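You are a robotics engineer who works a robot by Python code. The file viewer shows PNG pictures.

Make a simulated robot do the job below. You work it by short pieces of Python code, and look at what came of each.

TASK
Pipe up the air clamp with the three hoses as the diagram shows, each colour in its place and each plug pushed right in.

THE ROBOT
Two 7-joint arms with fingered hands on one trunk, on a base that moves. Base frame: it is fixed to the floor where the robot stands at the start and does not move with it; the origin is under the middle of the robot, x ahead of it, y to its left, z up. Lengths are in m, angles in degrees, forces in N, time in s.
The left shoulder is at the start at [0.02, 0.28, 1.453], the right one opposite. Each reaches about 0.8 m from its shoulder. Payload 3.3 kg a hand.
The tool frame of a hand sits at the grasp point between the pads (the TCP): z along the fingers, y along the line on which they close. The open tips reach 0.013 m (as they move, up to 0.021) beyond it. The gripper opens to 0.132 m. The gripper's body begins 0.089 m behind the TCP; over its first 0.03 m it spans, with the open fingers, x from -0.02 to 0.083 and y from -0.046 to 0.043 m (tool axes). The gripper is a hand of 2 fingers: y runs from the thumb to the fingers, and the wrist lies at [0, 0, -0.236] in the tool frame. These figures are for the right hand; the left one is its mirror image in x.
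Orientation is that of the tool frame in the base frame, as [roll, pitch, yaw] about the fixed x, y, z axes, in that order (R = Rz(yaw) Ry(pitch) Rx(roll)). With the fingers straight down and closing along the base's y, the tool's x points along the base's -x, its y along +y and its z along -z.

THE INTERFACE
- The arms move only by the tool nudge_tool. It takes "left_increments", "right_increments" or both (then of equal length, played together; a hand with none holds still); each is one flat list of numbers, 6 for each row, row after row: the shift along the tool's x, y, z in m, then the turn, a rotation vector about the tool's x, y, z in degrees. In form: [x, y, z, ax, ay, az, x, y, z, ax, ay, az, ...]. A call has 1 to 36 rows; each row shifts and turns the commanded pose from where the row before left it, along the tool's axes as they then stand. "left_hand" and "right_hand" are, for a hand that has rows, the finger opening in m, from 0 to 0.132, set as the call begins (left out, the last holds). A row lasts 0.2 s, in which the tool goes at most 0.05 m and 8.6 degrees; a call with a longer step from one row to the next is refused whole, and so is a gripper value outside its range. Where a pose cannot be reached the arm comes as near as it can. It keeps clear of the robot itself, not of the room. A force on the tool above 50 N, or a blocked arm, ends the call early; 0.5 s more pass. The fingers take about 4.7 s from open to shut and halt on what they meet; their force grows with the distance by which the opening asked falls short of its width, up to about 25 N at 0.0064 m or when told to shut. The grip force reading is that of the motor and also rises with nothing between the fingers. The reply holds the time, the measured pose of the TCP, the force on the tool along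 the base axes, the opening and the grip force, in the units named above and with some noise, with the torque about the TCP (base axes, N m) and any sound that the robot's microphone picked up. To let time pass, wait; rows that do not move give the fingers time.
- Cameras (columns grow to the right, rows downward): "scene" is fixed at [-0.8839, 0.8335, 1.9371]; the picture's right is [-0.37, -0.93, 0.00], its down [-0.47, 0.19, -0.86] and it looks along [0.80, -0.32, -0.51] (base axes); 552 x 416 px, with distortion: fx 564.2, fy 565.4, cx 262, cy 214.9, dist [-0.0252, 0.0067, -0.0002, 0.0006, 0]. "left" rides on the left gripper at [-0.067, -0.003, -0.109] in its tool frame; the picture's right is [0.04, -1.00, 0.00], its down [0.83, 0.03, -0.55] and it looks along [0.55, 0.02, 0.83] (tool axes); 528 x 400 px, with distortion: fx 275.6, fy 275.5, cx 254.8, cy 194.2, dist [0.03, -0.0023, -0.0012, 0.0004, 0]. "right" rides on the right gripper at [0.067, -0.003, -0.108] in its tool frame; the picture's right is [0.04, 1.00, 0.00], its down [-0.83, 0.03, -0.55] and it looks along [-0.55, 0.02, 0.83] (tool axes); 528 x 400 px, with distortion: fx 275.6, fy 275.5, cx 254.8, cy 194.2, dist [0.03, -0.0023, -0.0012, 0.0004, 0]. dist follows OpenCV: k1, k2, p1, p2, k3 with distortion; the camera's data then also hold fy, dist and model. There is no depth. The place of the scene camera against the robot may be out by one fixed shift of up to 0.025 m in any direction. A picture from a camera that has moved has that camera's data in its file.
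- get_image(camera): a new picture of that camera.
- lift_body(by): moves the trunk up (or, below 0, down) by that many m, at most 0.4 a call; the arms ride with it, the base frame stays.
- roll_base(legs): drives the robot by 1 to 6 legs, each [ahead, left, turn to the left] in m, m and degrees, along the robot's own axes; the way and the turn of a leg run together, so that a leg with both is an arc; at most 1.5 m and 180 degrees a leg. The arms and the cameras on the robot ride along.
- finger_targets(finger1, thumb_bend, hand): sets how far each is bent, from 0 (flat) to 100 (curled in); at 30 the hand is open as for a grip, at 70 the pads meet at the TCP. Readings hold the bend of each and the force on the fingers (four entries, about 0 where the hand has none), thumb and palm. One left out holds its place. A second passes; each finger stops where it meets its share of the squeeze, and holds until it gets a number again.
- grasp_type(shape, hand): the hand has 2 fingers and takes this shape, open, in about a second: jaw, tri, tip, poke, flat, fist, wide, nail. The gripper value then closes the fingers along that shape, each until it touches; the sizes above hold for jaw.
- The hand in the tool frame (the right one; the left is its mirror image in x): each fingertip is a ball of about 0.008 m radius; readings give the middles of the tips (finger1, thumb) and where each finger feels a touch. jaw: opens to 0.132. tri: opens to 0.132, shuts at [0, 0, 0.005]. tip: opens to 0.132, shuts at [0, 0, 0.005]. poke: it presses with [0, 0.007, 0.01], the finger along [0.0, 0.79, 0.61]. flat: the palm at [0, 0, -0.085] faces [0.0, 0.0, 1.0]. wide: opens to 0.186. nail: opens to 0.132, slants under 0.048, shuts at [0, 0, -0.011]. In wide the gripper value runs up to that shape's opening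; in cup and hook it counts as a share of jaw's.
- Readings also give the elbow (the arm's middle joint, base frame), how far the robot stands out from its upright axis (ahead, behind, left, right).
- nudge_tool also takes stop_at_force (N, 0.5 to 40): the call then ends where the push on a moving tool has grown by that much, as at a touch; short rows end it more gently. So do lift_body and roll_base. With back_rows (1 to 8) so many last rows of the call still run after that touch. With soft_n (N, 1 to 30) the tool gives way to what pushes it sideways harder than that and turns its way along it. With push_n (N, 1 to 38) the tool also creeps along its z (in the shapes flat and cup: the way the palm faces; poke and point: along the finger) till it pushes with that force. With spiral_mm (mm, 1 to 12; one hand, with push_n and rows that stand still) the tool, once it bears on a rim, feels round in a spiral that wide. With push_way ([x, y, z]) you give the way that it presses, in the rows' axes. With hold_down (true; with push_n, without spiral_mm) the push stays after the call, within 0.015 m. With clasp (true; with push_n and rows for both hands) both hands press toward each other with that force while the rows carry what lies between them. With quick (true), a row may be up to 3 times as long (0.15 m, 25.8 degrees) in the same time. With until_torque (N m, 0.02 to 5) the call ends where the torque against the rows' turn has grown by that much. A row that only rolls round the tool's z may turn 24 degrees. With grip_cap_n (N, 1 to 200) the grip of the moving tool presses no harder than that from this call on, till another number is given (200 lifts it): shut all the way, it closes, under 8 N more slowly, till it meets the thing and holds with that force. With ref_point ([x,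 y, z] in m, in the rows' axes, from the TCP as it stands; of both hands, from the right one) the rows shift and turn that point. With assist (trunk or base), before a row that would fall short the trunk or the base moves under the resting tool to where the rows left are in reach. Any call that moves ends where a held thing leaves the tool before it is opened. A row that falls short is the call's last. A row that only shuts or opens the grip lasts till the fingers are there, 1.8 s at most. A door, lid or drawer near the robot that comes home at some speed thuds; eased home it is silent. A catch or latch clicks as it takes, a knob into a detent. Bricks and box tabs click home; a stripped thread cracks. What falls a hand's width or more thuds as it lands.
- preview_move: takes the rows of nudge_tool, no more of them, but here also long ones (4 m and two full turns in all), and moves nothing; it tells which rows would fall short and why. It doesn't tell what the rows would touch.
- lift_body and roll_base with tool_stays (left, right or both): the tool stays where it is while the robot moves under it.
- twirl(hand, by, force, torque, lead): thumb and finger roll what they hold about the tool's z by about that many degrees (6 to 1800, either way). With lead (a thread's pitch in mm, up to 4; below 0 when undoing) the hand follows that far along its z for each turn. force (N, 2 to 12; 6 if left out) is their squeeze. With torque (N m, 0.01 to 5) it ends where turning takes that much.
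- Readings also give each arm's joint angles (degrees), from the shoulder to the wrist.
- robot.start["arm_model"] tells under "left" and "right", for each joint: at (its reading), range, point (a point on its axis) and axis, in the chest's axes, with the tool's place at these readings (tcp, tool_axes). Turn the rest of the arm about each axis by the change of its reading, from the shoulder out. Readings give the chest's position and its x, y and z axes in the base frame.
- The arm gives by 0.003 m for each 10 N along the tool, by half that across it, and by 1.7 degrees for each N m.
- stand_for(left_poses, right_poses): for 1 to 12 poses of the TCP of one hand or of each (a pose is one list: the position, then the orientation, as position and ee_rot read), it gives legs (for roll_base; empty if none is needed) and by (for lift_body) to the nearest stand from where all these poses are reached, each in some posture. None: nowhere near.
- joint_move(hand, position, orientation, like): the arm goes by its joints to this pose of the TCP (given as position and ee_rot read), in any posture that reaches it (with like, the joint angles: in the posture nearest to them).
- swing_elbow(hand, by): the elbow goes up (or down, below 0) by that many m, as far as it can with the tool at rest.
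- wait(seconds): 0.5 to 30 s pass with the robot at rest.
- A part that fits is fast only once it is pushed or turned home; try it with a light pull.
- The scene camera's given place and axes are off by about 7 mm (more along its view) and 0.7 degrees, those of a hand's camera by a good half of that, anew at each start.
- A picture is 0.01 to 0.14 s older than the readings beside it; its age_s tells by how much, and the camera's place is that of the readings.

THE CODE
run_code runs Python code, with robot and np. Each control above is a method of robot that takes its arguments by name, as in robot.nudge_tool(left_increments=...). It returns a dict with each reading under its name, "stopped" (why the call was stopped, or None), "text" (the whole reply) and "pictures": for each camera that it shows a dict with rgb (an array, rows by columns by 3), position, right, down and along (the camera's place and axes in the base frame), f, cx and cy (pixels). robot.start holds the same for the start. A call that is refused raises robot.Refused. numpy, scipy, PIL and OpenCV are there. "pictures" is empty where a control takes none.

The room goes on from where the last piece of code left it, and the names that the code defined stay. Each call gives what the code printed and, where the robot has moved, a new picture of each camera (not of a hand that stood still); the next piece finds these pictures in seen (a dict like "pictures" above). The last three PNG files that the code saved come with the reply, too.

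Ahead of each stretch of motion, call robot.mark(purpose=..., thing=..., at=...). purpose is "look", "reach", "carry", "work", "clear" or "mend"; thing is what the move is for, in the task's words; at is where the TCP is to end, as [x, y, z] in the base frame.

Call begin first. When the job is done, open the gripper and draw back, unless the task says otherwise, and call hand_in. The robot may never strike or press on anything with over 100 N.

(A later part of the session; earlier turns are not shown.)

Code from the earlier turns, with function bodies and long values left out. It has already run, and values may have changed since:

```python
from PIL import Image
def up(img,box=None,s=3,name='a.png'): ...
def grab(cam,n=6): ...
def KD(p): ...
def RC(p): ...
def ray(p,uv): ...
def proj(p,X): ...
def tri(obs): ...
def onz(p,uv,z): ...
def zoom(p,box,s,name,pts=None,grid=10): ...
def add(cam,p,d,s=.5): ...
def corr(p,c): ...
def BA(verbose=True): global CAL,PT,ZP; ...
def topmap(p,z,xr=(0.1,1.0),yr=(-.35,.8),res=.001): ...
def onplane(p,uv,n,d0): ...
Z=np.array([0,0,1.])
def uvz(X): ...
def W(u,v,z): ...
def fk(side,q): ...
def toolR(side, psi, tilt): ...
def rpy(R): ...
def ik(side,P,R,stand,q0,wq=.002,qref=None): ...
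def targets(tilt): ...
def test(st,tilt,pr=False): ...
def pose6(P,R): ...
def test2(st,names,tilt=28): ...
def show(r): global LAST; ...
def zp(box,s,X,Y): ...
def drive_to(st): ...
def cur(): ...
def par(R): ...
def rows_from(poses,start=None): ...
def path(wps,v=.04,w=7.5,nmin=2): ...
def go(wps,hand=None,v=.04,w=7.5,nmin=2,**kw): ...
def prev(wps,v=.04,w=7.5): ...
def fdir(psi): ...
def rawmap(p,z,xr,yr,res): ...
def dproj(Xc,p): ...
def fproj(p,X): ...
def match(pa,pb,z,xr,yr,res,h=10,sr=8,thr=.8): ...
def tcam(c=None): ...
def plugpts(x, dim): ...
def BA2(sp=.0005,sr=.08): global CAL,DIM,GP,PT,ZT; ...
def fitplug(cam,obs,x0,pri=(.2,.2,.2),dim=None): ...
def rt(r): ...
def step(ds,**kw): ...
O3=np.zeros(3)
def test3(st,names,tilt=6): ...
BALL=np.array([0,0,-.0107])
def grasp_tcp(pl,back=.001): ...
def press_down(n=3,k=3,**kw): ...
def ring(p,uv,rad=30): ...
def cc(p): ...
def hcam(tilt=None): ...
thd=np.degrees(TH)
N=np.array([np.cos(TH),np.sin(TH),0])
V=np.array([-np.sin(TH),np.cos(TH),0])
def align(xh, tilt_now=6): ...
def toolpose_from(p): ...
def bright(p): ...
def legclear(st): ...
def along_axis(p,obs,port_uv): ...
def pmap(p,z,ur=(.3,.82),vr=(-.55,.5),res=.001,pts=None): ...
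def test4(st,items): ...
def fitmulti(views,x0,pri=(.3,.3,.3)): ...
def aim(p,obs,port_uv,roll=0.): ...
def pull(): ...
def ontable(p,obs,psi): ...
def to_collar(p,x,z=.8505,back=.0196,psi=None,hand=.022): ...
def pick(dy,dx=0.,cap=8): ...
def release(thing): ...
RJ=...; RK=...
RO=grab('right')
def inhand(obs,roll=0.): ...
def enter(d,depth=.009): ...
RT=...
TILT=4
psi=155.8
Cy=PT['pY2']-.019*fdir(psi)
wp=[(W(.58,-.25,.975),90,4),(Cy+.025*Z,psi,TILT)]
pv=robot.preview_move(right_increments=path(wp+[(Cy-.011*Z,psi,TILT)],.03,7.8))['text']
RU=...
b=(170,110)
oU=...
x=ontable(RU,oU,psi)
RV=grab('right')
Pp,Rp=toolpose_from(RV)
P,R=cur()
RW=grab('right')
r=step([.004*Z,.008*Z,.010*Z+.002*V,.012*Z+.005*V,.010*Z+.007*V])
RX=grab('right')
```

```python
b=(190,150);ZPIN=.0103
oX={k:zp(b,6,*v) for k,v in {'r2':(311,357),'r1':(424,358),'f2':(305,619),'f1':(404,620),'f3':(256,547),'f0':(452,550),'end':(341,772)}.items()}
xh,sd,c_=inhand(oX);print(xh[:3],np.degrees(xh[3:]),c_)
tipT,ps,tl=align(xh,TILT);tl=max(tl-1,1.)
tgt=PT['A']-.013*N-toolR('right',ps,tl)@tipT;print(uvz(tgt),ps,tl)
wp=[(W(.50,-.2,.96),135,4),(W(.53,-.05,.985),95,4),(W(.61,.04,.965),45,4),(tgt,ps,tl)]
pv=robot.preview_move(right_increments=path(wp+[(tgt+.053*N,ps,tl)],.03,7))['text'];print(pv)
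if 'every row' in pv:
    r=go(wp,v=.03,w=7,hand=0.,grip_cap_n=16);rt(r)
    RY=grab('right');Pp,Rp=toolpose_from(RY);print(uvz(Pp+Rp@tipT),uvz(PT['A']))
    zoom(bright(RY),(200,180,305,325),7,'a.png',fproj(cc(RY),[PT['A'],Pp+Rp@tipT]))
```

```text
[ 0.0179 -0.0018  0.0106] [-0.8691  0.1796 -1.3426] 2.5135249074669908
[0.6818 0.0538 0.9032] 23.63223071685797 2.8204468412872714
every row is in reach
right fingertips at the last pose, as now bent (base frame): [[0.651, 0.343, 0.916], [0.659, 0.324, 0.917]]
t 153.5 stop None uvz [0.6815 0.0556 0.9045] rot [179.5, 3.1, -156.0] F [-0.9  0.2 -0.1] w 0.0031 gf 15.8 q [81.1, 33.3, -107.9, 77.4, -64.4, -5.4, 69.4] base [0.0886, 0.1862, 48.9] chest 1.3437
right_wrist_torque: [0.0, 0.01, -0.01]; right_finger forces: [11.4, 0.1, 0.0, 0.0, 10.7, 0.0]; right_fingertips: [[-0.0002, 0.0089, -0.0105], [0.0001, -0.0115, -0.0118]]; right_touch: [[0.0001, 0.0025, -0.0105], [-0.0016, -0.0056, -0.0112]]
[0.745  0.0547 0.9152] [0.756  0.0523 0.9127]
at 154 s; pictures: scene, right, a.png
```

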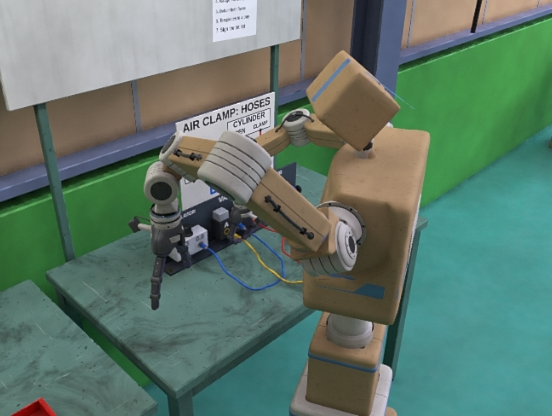

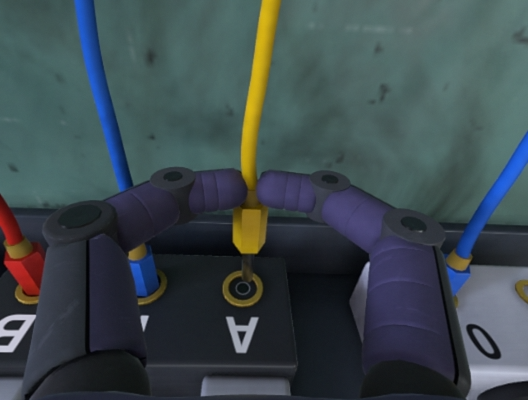

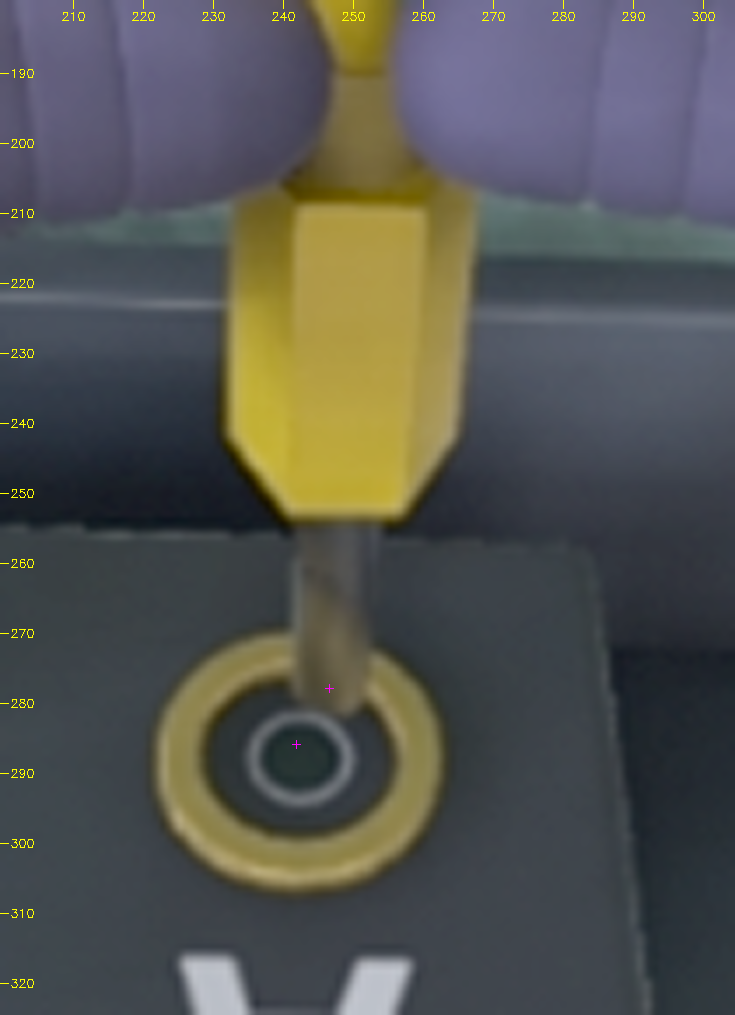

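```python
b=(200,180)
oY={k:zp(b,7,*v) for k,v in {'r2':(296,203),'r1':(426,207),'f2':(288,516),'f1':(403,519),'f3':(226,432),'f0':(459,437),'end':(330,697)}.items()}
d=aim(RY,oY,zp(b,7,300,758))
robot.mark(purpose='work',thing='yellow hose plug',at=[float(a) for a in tgt+.0425*N])
r=enter(d);RZ=grab('right');zoom(bright(RZ),(200,170,305,315),4,'b.png')
if r['stopped'] is None:
    Pp,Rp=toolpose_from(RZ);print(uvz(Pp+Rp@[0,-.0017,-ZPIN]))
```

```text
in hand [ 0.0178 -0.0017  0.011 ] [-0.9271  0.9164 -1.1956] 3.6 axis [1.     0.0038 0.0027] port [0.7562 0.0526 0.9139] d [ 0.0114 -0.0021 -0.0022]
t 155.4 stop None uvz [0.7028 0.0532 0.9027] rot [179.6, 3.0, -156.0] F [-1.3  0.2 -0.7] w 0.0031 gf 16.2 q [81.1, 31.5, -108.6, 70.0, -63.7, -2.3, 64.6] base [0.0886, 0.1862, 48.9] chest 1.3437
right_wrist_torque: [-0.02, -0.02, 0.0]; right_finger forces: [11.6, 0.0, 0.1, 0.1, 11.0, 0.1]; right_fingertips: [[-0.0002, 0.0089, -0.0105], [0.0001, -0.0115, -0.0118]]; right_touch: [[0.0002, 0.0029, -0.0109], [-0.0008, -0.0046, -0.0109]]
[0.7031 0.051  0.9143]
at 155 s; pictures: scene, right, b.png
```

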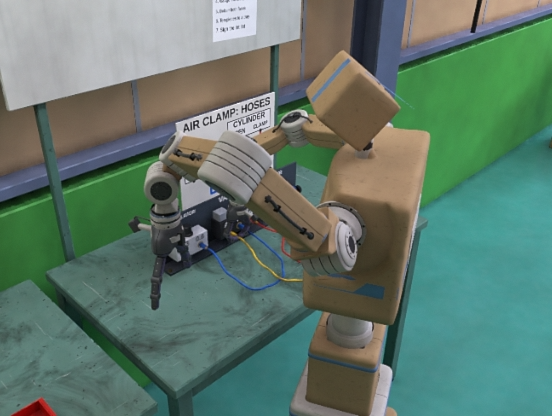

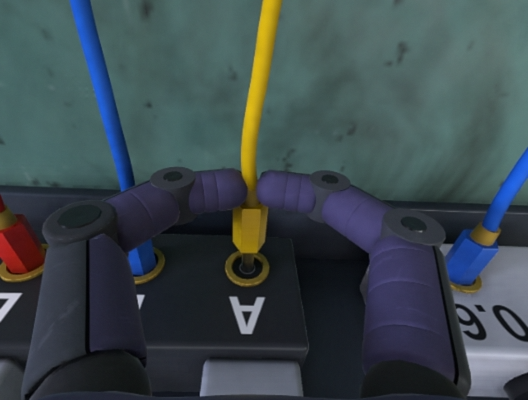

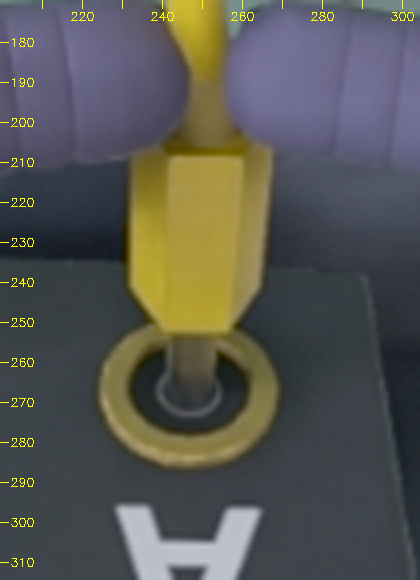

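```python
r=step([.003*N+.0005*V]+[.003*N]*10,right_hand=0.,grip_cap_n=25,stop_at_force=30)
snap='snap' in r['text']
Q1=grab('right');zoom(bright(Q1),(200,150,305,295),4,'a.png')
if snap:
    F=-uvz(np.array(LAST['right_ft_force']))[0];D=(F+6)*.00053
    r=step([-.4*D*N,-.4*D*N,-.2*D*N,O3,O3]);Fp=uvz(np.array(r['right_mean force']))[0];print('pull',Fp)
    Q2=grab('right');zoom(bright(Q2),(200,150,305,295),4,'b.png')
    if Fp>2:
        P,R=cur();robot.mark(purpose='clear',thing='yellow hose plug',at=[float(a) for a in P+.05*Z-.015*N])
        step([.001*N,O3,O3,.004*Z,.012*Z-.002*N,.02*Z-.006*N,.014*Z-.008*N],right_hand=.019)
```

```text
t 158.0 stop None uvz [0.7242 0.0543 0.9013] rot [179.9, 2.7, -155.9] F [-25.6  -2.8   2.6] w 0.0028 gf 25.3 q [80.7, 26.8, -110.3, 57.0, -63.1, 3.7, 57.8] base [0.0885, 0.1861, 48.9] chest 1.3428
right_wrist_torque: [0.16, -0.25, -0.08]; right_finger forces: [20.8, 0.1, 0.0, 0.0, 26.8, 0.1]; right_fingertips: [[-0.0002, 0.0089, -0.0105], [0.0, -0.0095, -0.0119]]; right_touch: [[-0.0025, 0.0035, -0.0114], [-0.0021, -0.0052, -0.0109]]; heard: snap
t 159.1 stop None uvz [0.7209 0.0539 0.9024] rot [179.9, 3.2, -156.0] F [ 9.1  0.5 -0.3] w 0.0026 gf 24.5 q [81.0, 29.1, -108.9, 62.9, -63.7, 0.3, 60.9] base [0.0888, 0.1863, 49.0] chest 1.344
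right_mean force: [7.03, 2.68, -1.16]; right_wrist_torque: [-0.02, 0.09, 0.0]; right_finger forces: [17.4, 0.1, 0.1, 0.0, 15.7, 0.0]; right_fingertips: [[-0.0002, 0.0089, -0.0105], [0.0, -0.0095, -0.0119]]; right_touch: [[0.0009, 0.0032, -0.0112], [0.0002, -0.0043, -0.0107]]
pull 7.519401544480029
t 161.0 stop None uvz [0.7041 0.0522 0.9524] rot [180.0, 3.1, -156.2] F [-0.4 -0.4 -1. ] w 0.0199 gf 0.1 q [86.5, 34.1, -105.1, 75.7, -71.2, -1.7, 67.1] base [0.0886, 0.1862, 48.9] chest 1.343
right_wrist_torque: [-0.01, 0.0, 0.04]; right_finger forces: [0.1, 0.0, 0.0, 0.1, 0.1, 0.1]; right_fingertips: [[-0.0002, 0.018, -0.0112], [-0.0003, -0.0174, -0.0103]]
at 161 s; pictures: scene, right, a.png, b.png
```

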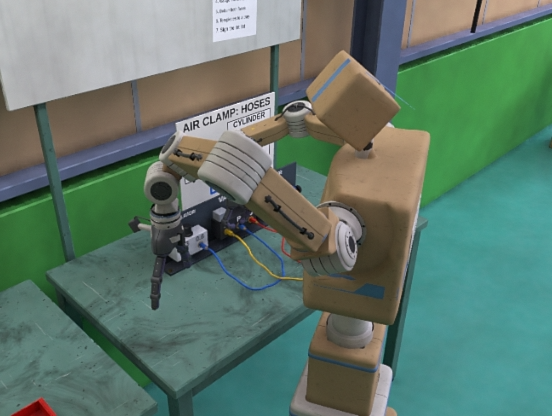

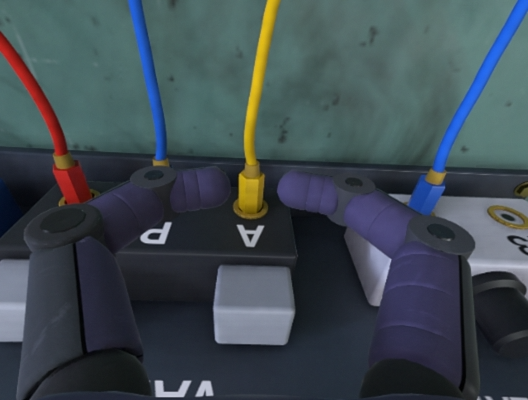

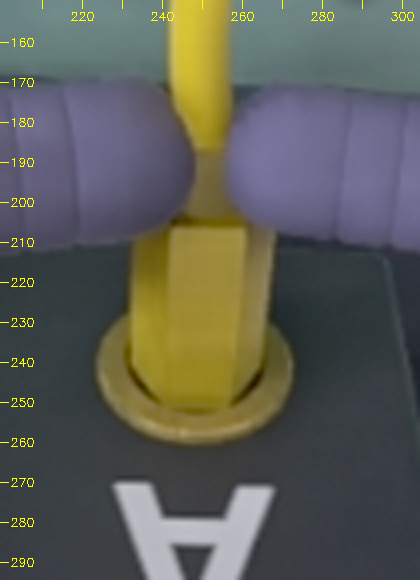

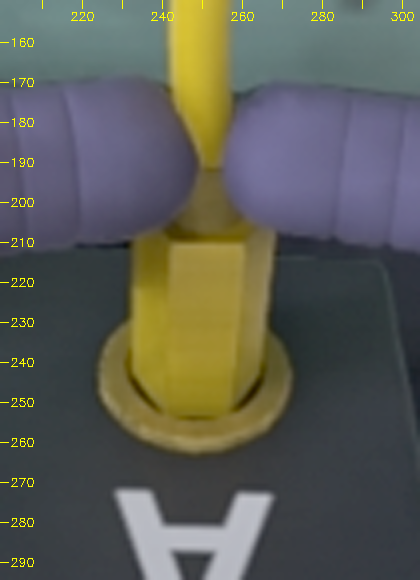

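```python
robot.mark(purpose='reach',thing='second yellow hose plug',at=[float(a) for a in W(.55,-.27,.847)])
wp=[(W(.63,-.03,.995),thd,4),(W(.53,-.21,1.0),thd-15,4)]
pv=robot.preview_move(right_increments=path(wp,.035,7))['text'];print(pv)
if 'every row' in pv:
    r=go(wp,v=.035,hand=.024);Q3=grab('right');Image.fromarray(pmap(cc(Q3),.857,vr=(-.55,.15),res=.0007)).save('a.png')
```

```text
every row is in reach
right fingertips at the last pose, as now bent (base frame): [[0.565, 0.029, 1.011], [0.57, -0.006, 1.01]]
t 164.2 stop None uvz [ 0.5289 -0.2093  0.9991] rot [179.7, 3.6, -172.3] F [ 0.3 -0.4  0.2] w 0.0224 gf 0.0 q [100.0, 100.1, -110.3, 135.6, -82.5, -12.4, 76.2] base [0.0886, 0.1862, 48.9] chest 1.3468
at 164 s; pictures: scene, right, a.png
```

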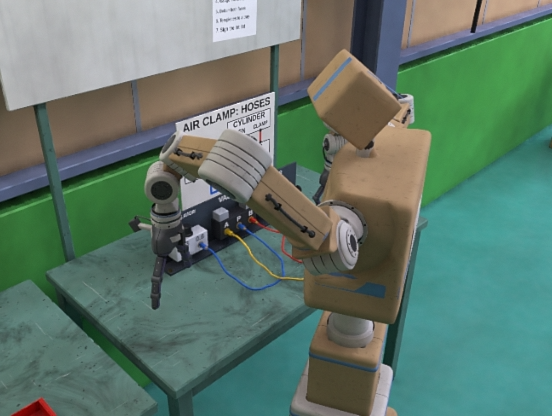

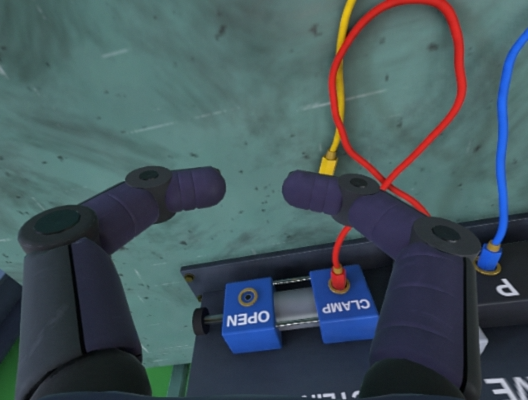

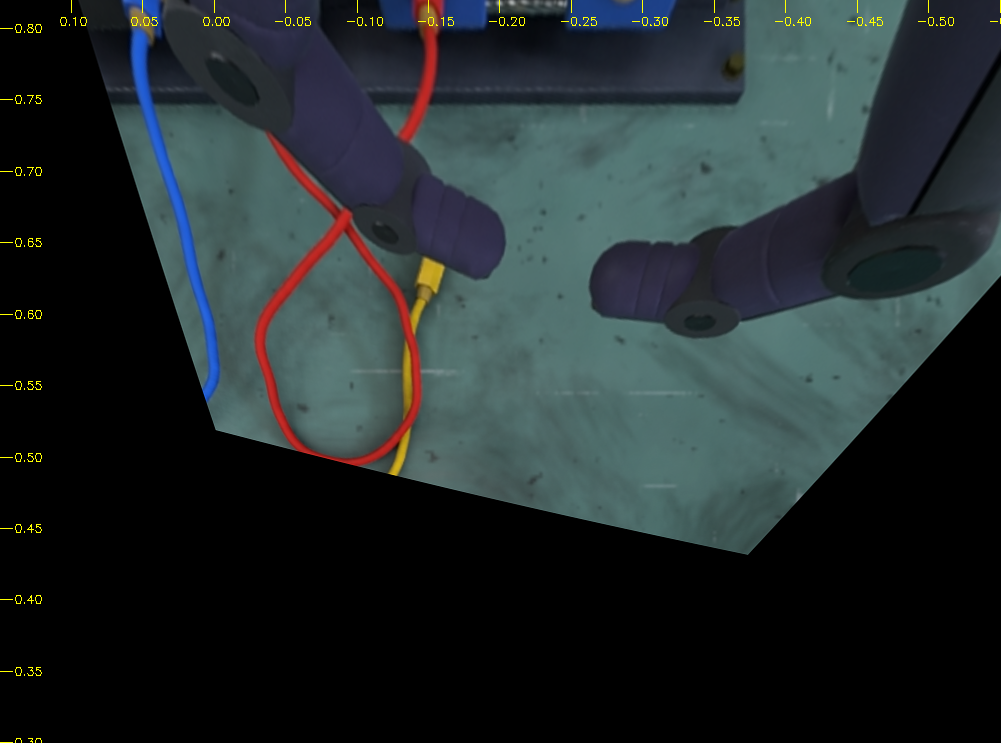

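```python
from scipy import ndimage as ndi
def redd(p):
    im=p['rgb'].astype(float);m=(im[...,0]>1.8*im[...,1])&(im[...,0]>1.8*im[...,2])&(im[...,0]>70);return ndi.distance_transform_edt(~m)
views=[(n,cc(p),redd(p)) for n,p in [('K',RK),('O',RO),('T',RT),('J',RJ)]]
c3=cc(Q3)
for uv in [(418,206),(395,189),(370,169),(350,148),(338,122),(332,85),(343,48),(368,16),(410,1),(455,30),(462,85),(440,127),(410,160),(387,183),(343,234),(336,255)]:
    out=[]
    for n,c,D in views:
        zs=np.arange(.85,.97,.002);X=np.array([onz(c3,uv,z) for z in zs]);q=fproj(c,X);dd=ndi.map_coordinates(D,[q[:,1],q[:,0]],order=1,cval=99)
        lab,k=ndi.label(dd<.5);out.append(n+':'+' '.join(str(uvz(X[lab==i+1].mean(0)).round(3)) for i in range(k)))
    print(uv,*out[:2])
zoom(Q3,(270,90,440,300),5,'a.png')
```

```text
(418, 206) K:[ 0.664 -0.077  0.902] [ 0.627 -0.098  0.939] O:
(395, 189) K:[ 0.643 -0.097  0.895] [ 0.63  -0.103  0.91 ] O:[ 0.644 -0.096  0.894] [ 0.625 -0.106  0.916]
(370, 169) K:[ 0.634 -0.111  0.868] [ 0.62  -0.117  0.887] O:[ 0.646 -0.105  0.852]
(350, 148) K:[ 0.595 -0.134  0.884] O:
(338, 122) K:[ 0.571 -0.142  0.878] O:
(332, 85) K:[ 0.54  -0.144  0.872] O:[ 0.541 -0.144  0.869]
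(343, 48) K:[ 0.516 -0.134  0.868] O:[ 0.516 -0.133  0.866]
(368, 16) K: O:[ 0.5   -0.115  0.867]
(410, 1) K:[ 0.499 -0.082  0.855] O:[ 0.499 -0.082  0.855] [ 0.494 -0.096  0.888]
(455, 30) K:[ 0.523 -0.055  0.87 ] [ 0.509 -0.087  0.925] O:[ 0.512 -0.079  0.912]
(462, 85) K:[ 0.536 -0.085  0.939] O:
(440, 127) K:[ 0.564 -0.089  0.933] O:[ 0.588 -0.065  0.893]
(410, 160) K:[ 0.612 -0.087  0.896] [ 0.599 -0.096  0.914] O:[ 0.61  -0.088  0.899]
(387, 183) K:[ 0.633 -0.105  0.896] O:[ 0.633 -0.105  0.896]
(343, 234) K:[ 0.677 -0.15   0.91 ] O:[ 0.73  -0.14   0.862] [ 0.678 -0.15   0.909]
(336, 255) K:[ 0.704 -0.159  0.913] O:[ 0.708 -0.159  0.91 ]
at 164 s; pictures: a.png
```

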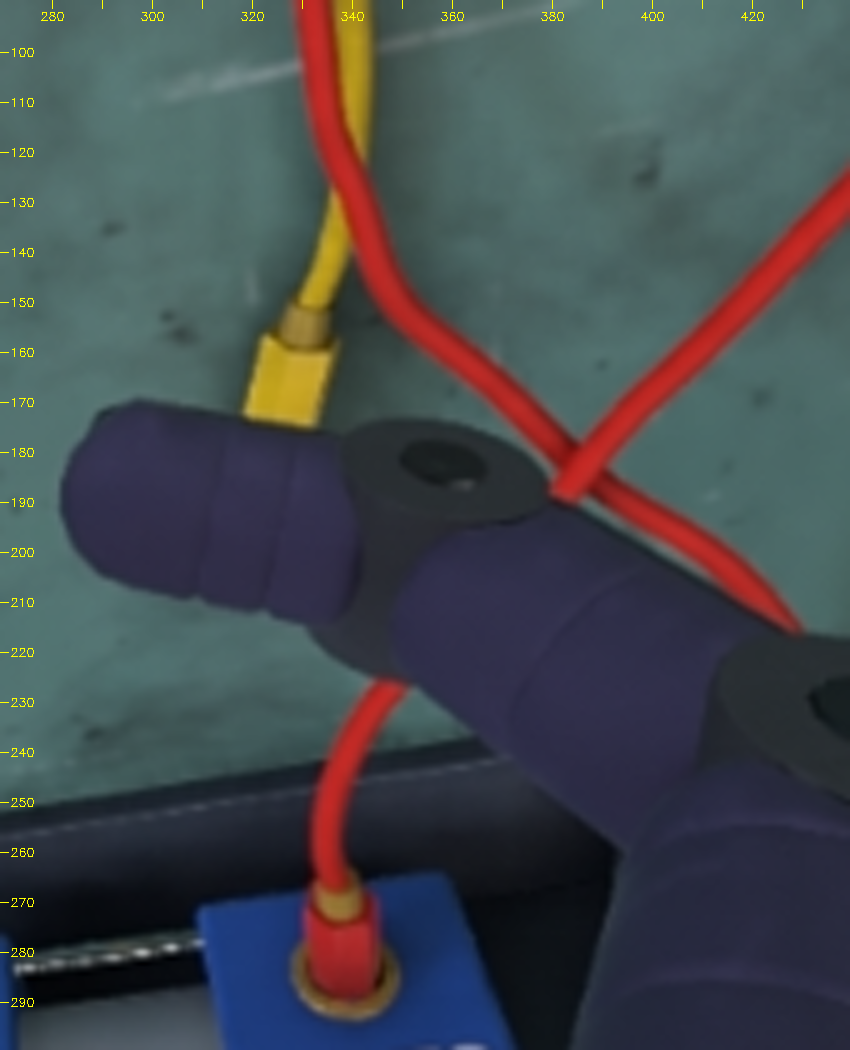

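```python
b=(270,90);Cy=onz(c3,zp(b,5,305,325),.857);print(uvz(Cy));psi=thd-12
H=Cy-.035*V;H[2]=.92
r=go([(H,psi,4)],v=.03,hand=.02);Q4=grab('right');zoom(Q4,(240,60,410,220),6,'a.png')
```

```text
[ 0.6146 -0.1467  0.857 ]
t 165.8 stop None uvz [ 0.6132 -0.1837  0.9197] rot [-179.8, 4.2, -169.3] F [ 0.1  0.7 -0.4] w 0.0197 gf 0.0 q [84.9, 79.4, -114.7, 109.0, -59.9, -14.4, 65.0] base [0.0886, 0.1862, 48.9] chest 1.3427
at 166 s; pictures: scene, right, a.png
```

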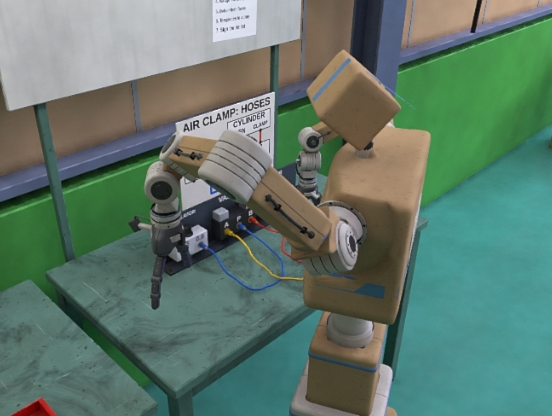

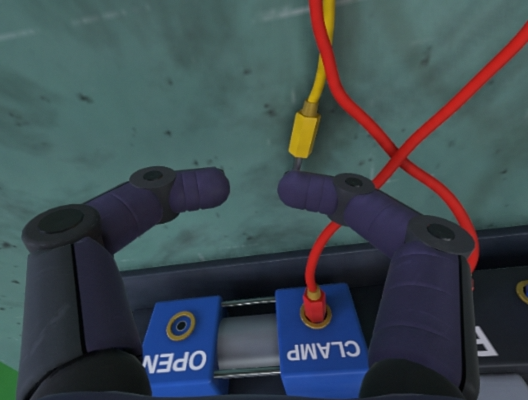

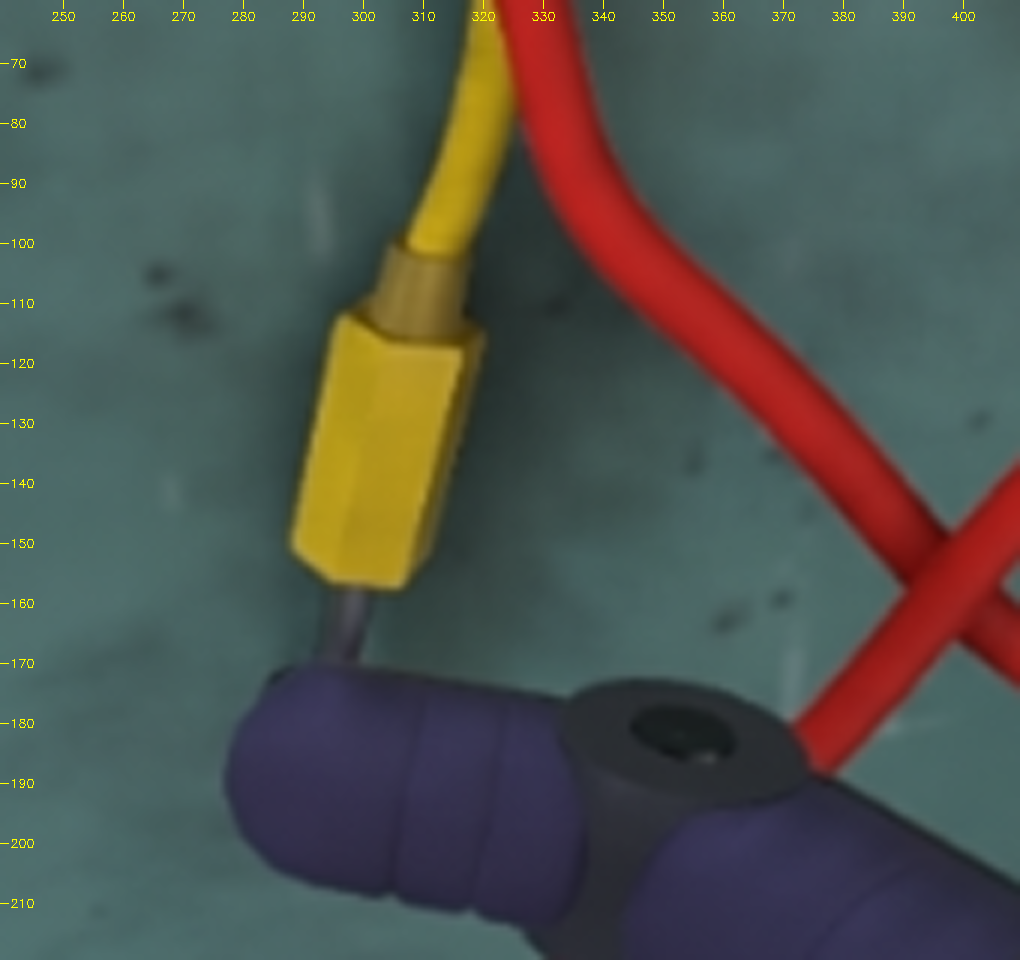

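```python
b=(240,60)
o4={k:zp(b,6,*v) for k,v in {'r2':(383,342),'r1':(463,347),'f2':(334,584),'f1':(403,590),'r3':(338,314),'r0':(486,329),'f3':(290,546),'f0':(428,555)}.items()}
x=ontable(Q4,o4,psi);psi=np.degrees(x[3]);TILT=4
Pp,Rp=toolpose_from(Q4);P,R=cur();G=x[:3]-.0192*fdir(psi)-toolR('right',psi,TILT)@(BALL+[0,-.0008,0])-.7*(Pp-P);G[2]=.863
robot.mark(purpose='reach',thing='second yellow hose plug',at=[float(G[0]),float(G[1]),.847])
Lf=toolR('right',psi,TILT)[:,1]
r=go([(G-.037*Lf+.02*Z,psi,TILT),(G-.03*Lf+.001*Z,psi,TILT)],v=.018)
r=go([(G-.004*Lf,psi,TILT),(G-.008*Z,psi,TILT)],v=.005,stop_at_force=4);rt(r)
Q5=grab('right');zoom(Q5,(190,110,400,290),5,'a.png')
```

```text
[ 0.6291 -0.1534  0.8617] [ 6.9755  0.5011 -1.2588] 2.4
on table [ 0.6311 -0.153   0.8579] [ 6.7765  1.1801 -1.    ]
t 167.3 stop None uvz [ 0.606  -0.1735  0.8656] rot [179.9, 4.1, -173.2] F [ 0.5 -1.1 -0.1] w 0.0195 gf 0.1 q [74.7, 73.0, -117.1, 103.0, -47.9, -17.0, 68.0] base [0.0886, 0.1862, 48.9] chest 1.3427
t 169.5 stop None uvz [ 0.6095 -0.1497  0.8545] rot [179.9, 4.1, -173.2] F [-0.1 -0.3  0.2] w 0.0194 gf 0.1 q [72.8, 67.8, -116.3, 101.4, -47.7, -18.1, 71.5] base [0.0886, 0.1862, 48.9] chest 1.3427
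right_wrist_torque: [0.02, 0.02, 0.0]; right_finger forces: [0.1, 0.0, 0.0, 0.0, 0.1, 0.1]; right_fingertips: [[0.0, 0.0178, -0.0107], [0.0005, -0.018, -0.0112]]
at 170 s; pictures: scene, right, a.png
```

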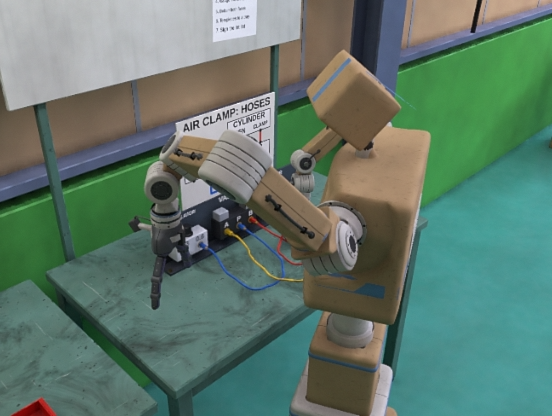

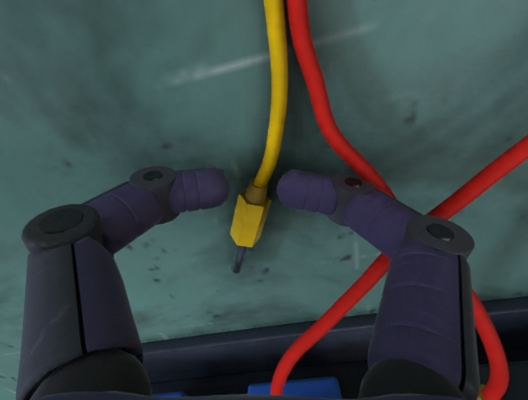

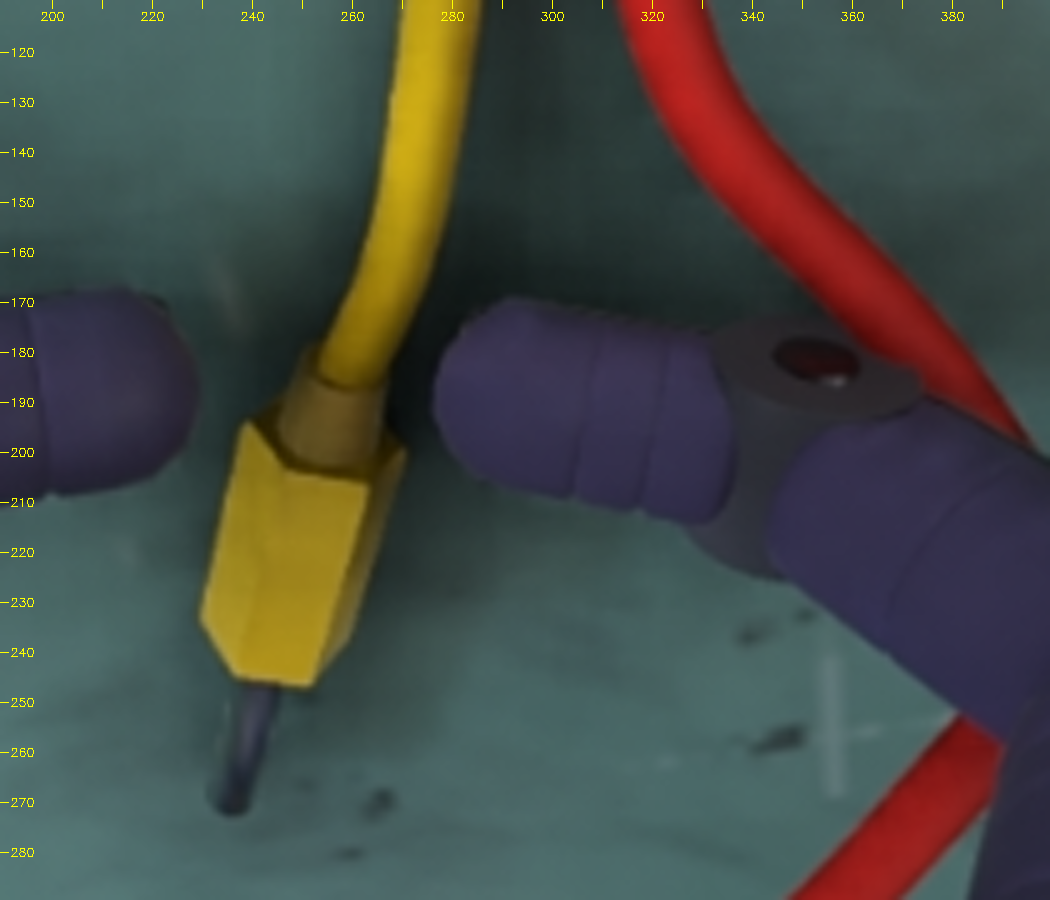

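```python
b=(190,110)
o5_={k:zp(b,5,*v) for k,v in {'r2':(281,470),'r1':(369,486),'f2':(236,677),'f1':(312,688),'r3':(246,420),'r0':(408,451),'f3':(200,618),'f0':(349,640),'end':(230,800)}.items()}
x=ontable(Q5,o5_,psi);psi=np.degrees(x[3])
Pp,Rp=toolpose_from(Q5);P,R=cur();print(uvz(Pp-P),uvz(Pp+Rp@BALL));G=x[:3]-.0192*fdir(psi)-toolR('right',psi,TILT)@(BALL+[0,-.0012,0])-(Pp-P);G[2]=.8485
r=go([(G,psi,TILT)],v=.003,w=3,stop_at_force=3);rt(r)
Q6=grab('right');zoom(Q6,(190,130,400,290),5,'a.png');Pp,Rp=toolpose_from(Q6);print(uvz(Pp+Rp@BALL))
```

```text
[ 0.6313 -0.1555  0.8584] [-2.939   0.2877  1.1648] 3.6
on table [ 0.632  -0.1557  0.8576] [-2.9916  0.5587  1.1638]
[0.0006 0.0021 0.0013] [ 0.6093 -0.1474  0.8665]
t 171.0 stop None uvz [ 0.6133 -0.1479  0.8481] rot [-179.9, 3.7, 177.5] F [-1.2  0.1 -0.7] w 0.0208 gf 0.1 q [71.3, 66.1, -114.6, 98.3, -48.4, -16.8, 80.2] base [0.0886, 0.1862, 48.9] chest 1.3427
right_wrist_torque: [0.02, -0.02, 0.04]; right_finger forces: [0.0, 0.1, 0.1, 0.1, 0.0, 0.1]; right_fingertips: [[0.0, 0.0178, -0.0107], [0.0004, -0.019, -0.0112]]
[ 0.6147 -0.1474  0.8599]
at 171 s; pictures: scene, right, a.png
```

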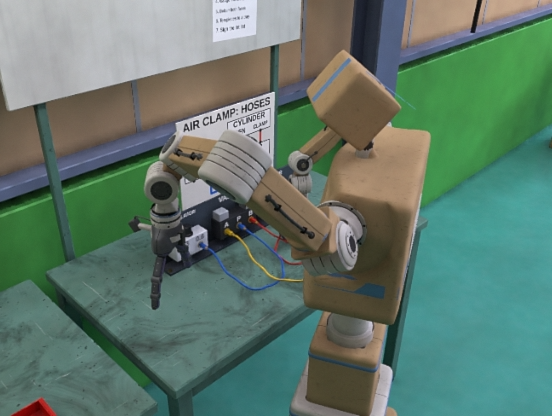

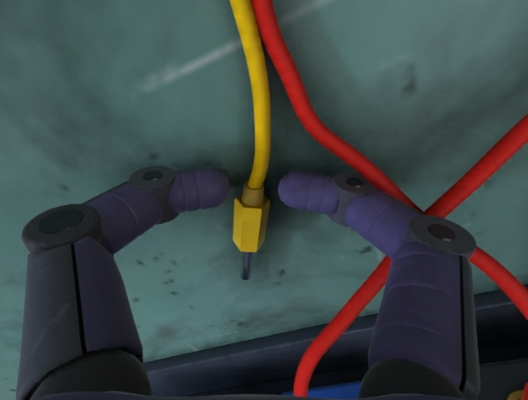

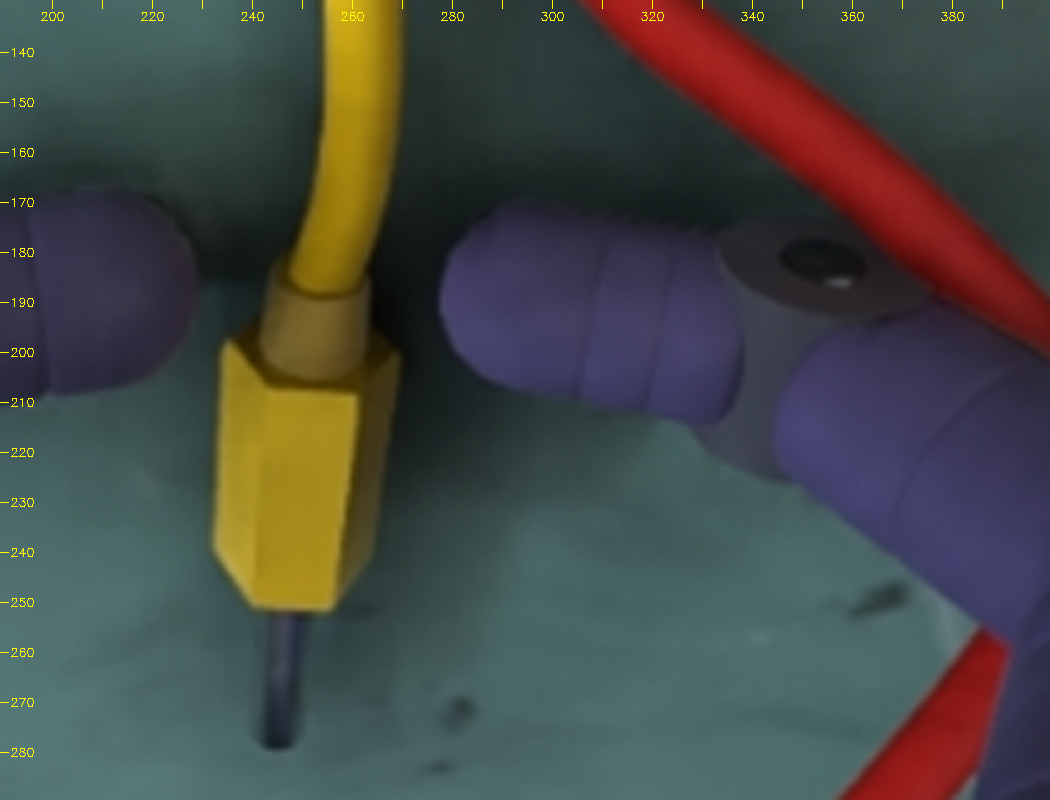

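```python
r=step([-.0013*Z+.0004*fdir(psi)]+[O3]*5,right_hand=0.,grip_cap_n=15)
Q7=grab('right');zoom(Q7,(190,150,315,290),4,'b.png')
tc=r.get('right_touch');ok=r['right_gripper_width']>.0015 and r['right_gripper_force']>4
if ok:
    ps=thd+1.2;tl=3;tgt=PT['OP']-.015*N-toolR('right',ps,tl)@tipT
    robot.mark(purpose='carry',thing='second yellow hose plug',at=[float(a) for a in tgt])
    P,R=cur();wp=[(P+.008*Z-.012*V-.003*N,psi,4),(W(.615,-.215,.868),10,4),(W(.645,-.26,.897),ps-2,3),(tgt,ps,tl)]
    pv=robot.preview_move(right_increments=path(wp+[(tgt+.055*N,ps,tl)],.02,6))['text'];print(pv)
    if 'every row' in pv:
        r=go(wp,v=.018,w=6,hand=0.,grip_cap_n=16);rt(r)
        Q8=grab('right');Pp,Rp=toolpose_from(Q8)
        zoom(bright(Q8),(200,180,305,325),7,'a.png',fproj(cc(Q8),[PT['OP'],Pp+Rp@tipT]))
```

```text
t 172.7 stop None uvz [ 0.6149 -0.1481  0.8472] rot [180.0, 3.7, 177.3] F [-0.1  1.7 -0.7] w 0.0042 gf 6.9 q [71.1, 66.0, -114.6, 97.8, -48.1, -16.6, 80.0] base [0.0886, 0.1862, 48.9] chest 1.3427
right_mean force: [-0.47, 0.17, 0.47]; right_wrist_torque: [-0.01, -0.03, 0.01]; right_finger forces: [6.5, 0.1, 0.0, 0.0, 7.2, 0.0]; right_fingertips: [[0.0003, 0.0096, -0.0109], [0.0006, -0.0113, -0.0113]]; right_touch: [[0.0003, 0.003, -0.0104], [0.0004, -0.0046, -0.0114]]
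every row is in reach
right fingertips at the last pose, as now bent (base frame): [[0.777, 0.046, 0.914], [0.785, 0.028, 0.916]]
t 175.6 stop None uvz [ 0.6809 -0.2663  0.9048] rot [-179.7, 3.0, -156.1] F [-0.6  0.9 -0.2] w 0.0041 gf 7.5 q [83.4, 76.7, -117.7, 78.9, -53.3, 2.9, 29.1] base [0.0886, 0.1862, 48.9] chest 1.3423
right_wrist_torque: [0.0, 0.02, -0.01]; right_finger forces: [3.9, 0.0, 0.0, 0.0, 4.6, 0.0]; right_fingertips: [[0.0003, 0.0096, -0.0109], [0.0, -0.0118, -0.0115]]; right_touch: [[-0.0003, 0.0032, -0.0098], [-0.0014, -0.0058, -0.0101]]
at 176 s; pictures: scene, right, b.png, a.png
```

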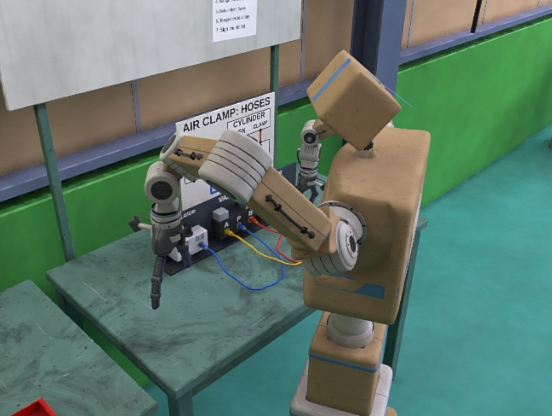

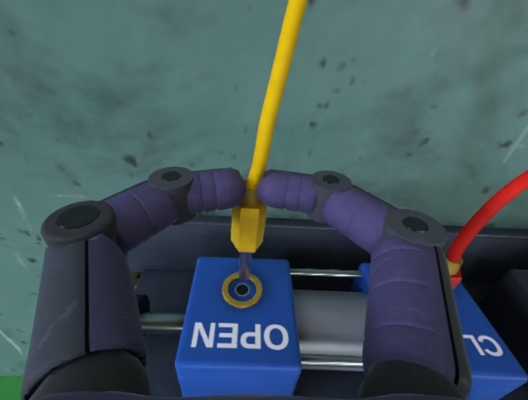

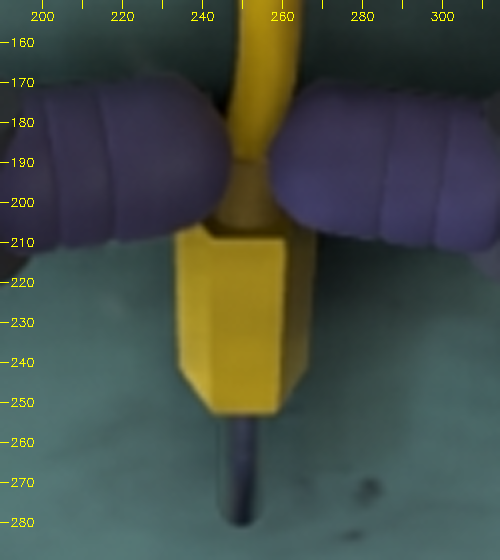

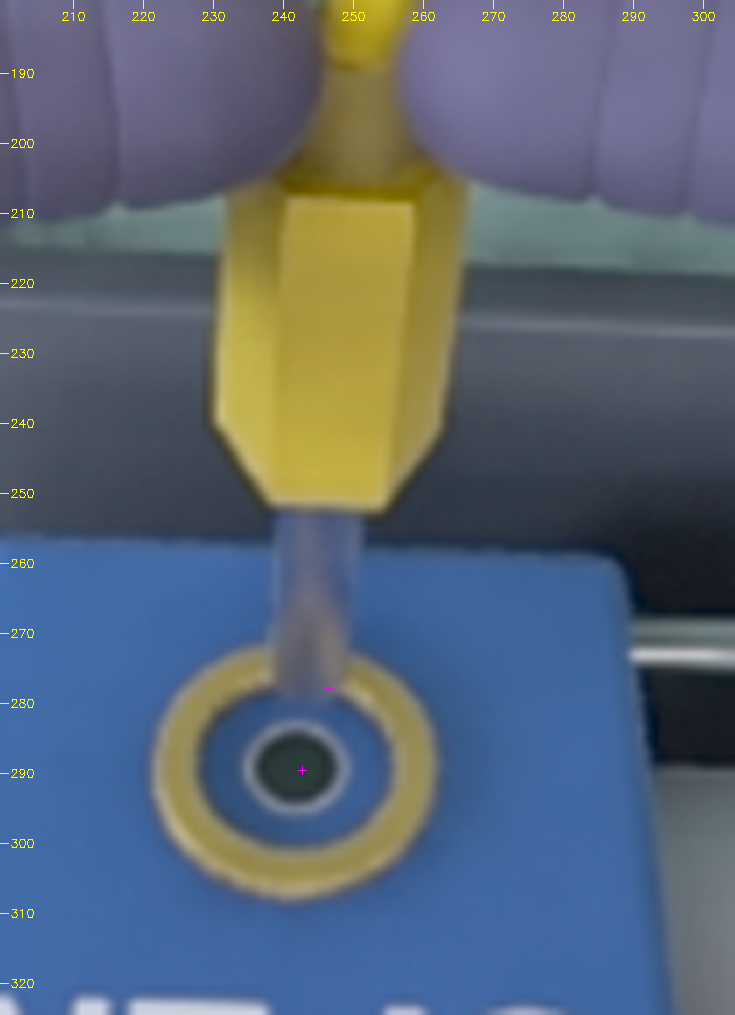

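```python
b=(200,180);ZPIN=.0096
o8={k:zp(b,7,*v) for k,v in {'r2':(288,197),'r1':(414,203),'f2':(271,506),'f1':(385,511),'f3':(214,422),'f0':(443,430),'end':(310,684)}.items()}
d=aim(Q8,o8,zp(b,7,296,768))
robot.mark(purpose='work',thing='second yellow hose plug',at=[float(a) for a in tgt+.0445*N])
r=enter(d);Q9=grab('right');zoom(bright(Q9),(200,170,305,315),5,'b.png')
Pp,Rp=toolpose_from(Q9);print(uvz(Pp+Rp@[0,-.0017,-ZPIN]))
```

```text
in hand [ 0.0181 -0.0025  0.01  ] [-2.0291  0.4035 -0.6831] 3.2 axis [ 0.9999 -0.0152 -0.0074] port [ 0.7562 -0.2695  0.9124] d [ 0.013  -0.0008 -0.0012]
t 177.5 stop None uvz [ 0.7027 -0.2676  0.9022] rot [-179.5, 3.0, -156.1] F [-1.   0.5 -0.4] w 0.0041 gf 7.5 q [82.4, 72.5, -117.5, 71.2, -53.2, 6.6, 27.1] base [0.0886, 0.1862, 48.9] chest 1.3423
right_wrist_torque: [0.02, -0.02, 0.01]; right_finger forces: [4.2, 0.0, 0.0, 0.0, 4.5, 0.0]; right_fingertips: [[0.0003, 0.0096, -0.0109], [0.0, -0.0118, -0.0115]]; right_touch: [[-0.0005, 0.004, -0.0101], [-0.0011, -0.0055, -0.0099]]
[ 0.7038 -0.2684  0.9136]
at 177 s; pictures: scene, right, b.png
```

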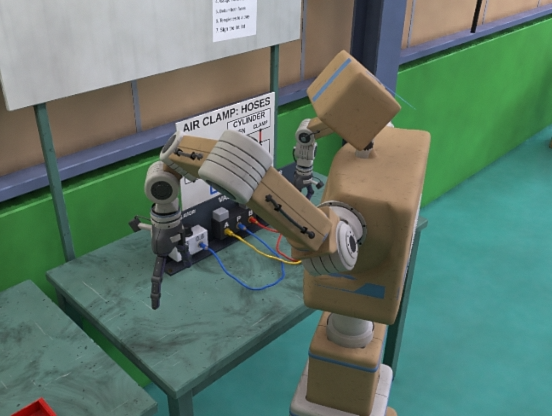

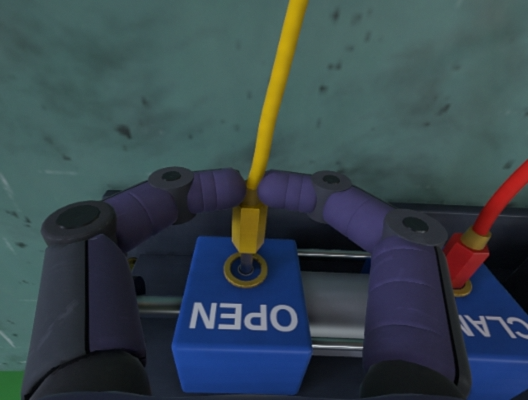

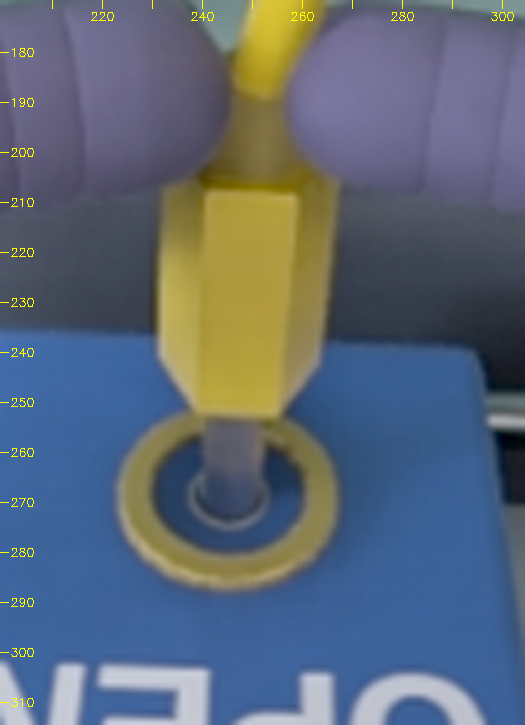

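```python
r=step([.003*N-.0003*V]+[.003*N]*10,right_hand=0.,grip_cap_n=25,stop_at_force=30)
snap='snap' in r['text']
Qa=grab('right');zoom(bright(Qa),(200,150,305,295),4,'a.png')
if snap:
    F=-uvz(np.array(LAST['right_ft_force']))[0];D=(F+5)*.00052
    r=step([-.4*D*N,-.4*D*N,-.2*D*N,O3,O3]);Fp=uvz(np.array(r['right_mean force']))[0];print('pull',Fp)
    Qb=grab('right');zoom(bright(Qb),(200,150,305,295),4,'b.png')
```

```text
t 180.1 stop None uvz [ 0.7248 -0.2693  0.9013] rot [-179.4, 2.4, -156.2] F [-25.5   2.9   3.7] w 0.0028 gf 24.6 q [80.4, 65.4, -118.1, 58.0, -53.5, 13.4, 23.9] base [0.0885, 0.1861, 48.9] chest 1.3433
right_wrist_torque: [0.09, -0.24, -0.03]; right_finger forces: [23.3, 0.1, 0.0, 0.1, 24.3, 0.1]; right_fingertips: [[0.0004, 0.0089, -0.0121], [0.0002, -0.0096, -0.0125]]; right_touch: [[-0.0014, 0.0049, -0.0103], [-0.0029, -0.0051, -0.0102]]; heard: snap
t 181.2 stop None uvz [ 0.7232 -0.2691  0.9028] rot [-179.7, 3.3, -156.1] F [ 3.  -1.3  1.9] w 0.0023 gf 24.8 q [81.2, 68.6, -117.0, 63.6, -53.3, 10.2, 24.9] base [0.0888, 0.1862, 49.0] chest 1.3435
right_mean force: [2.5, -0.29, 2.12]; right_wrist_torque: [0.01, 0.03, -0.01]; right_finger forces: [16.3, 0.1, 0.0, 0.0, 18.6, 0.0]; right_fingertips: [[0.0003, 0.0082, -0.0116], [0.0002, -0.0096, -0.0125]]; right_touch: [[0.0005, 0.0037, -0.0106], [0.0005, -0.0041, -0.0101]]
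pull 2.1930741271633023
at 181 s; pictures: scene, right, a.png, b.png
```

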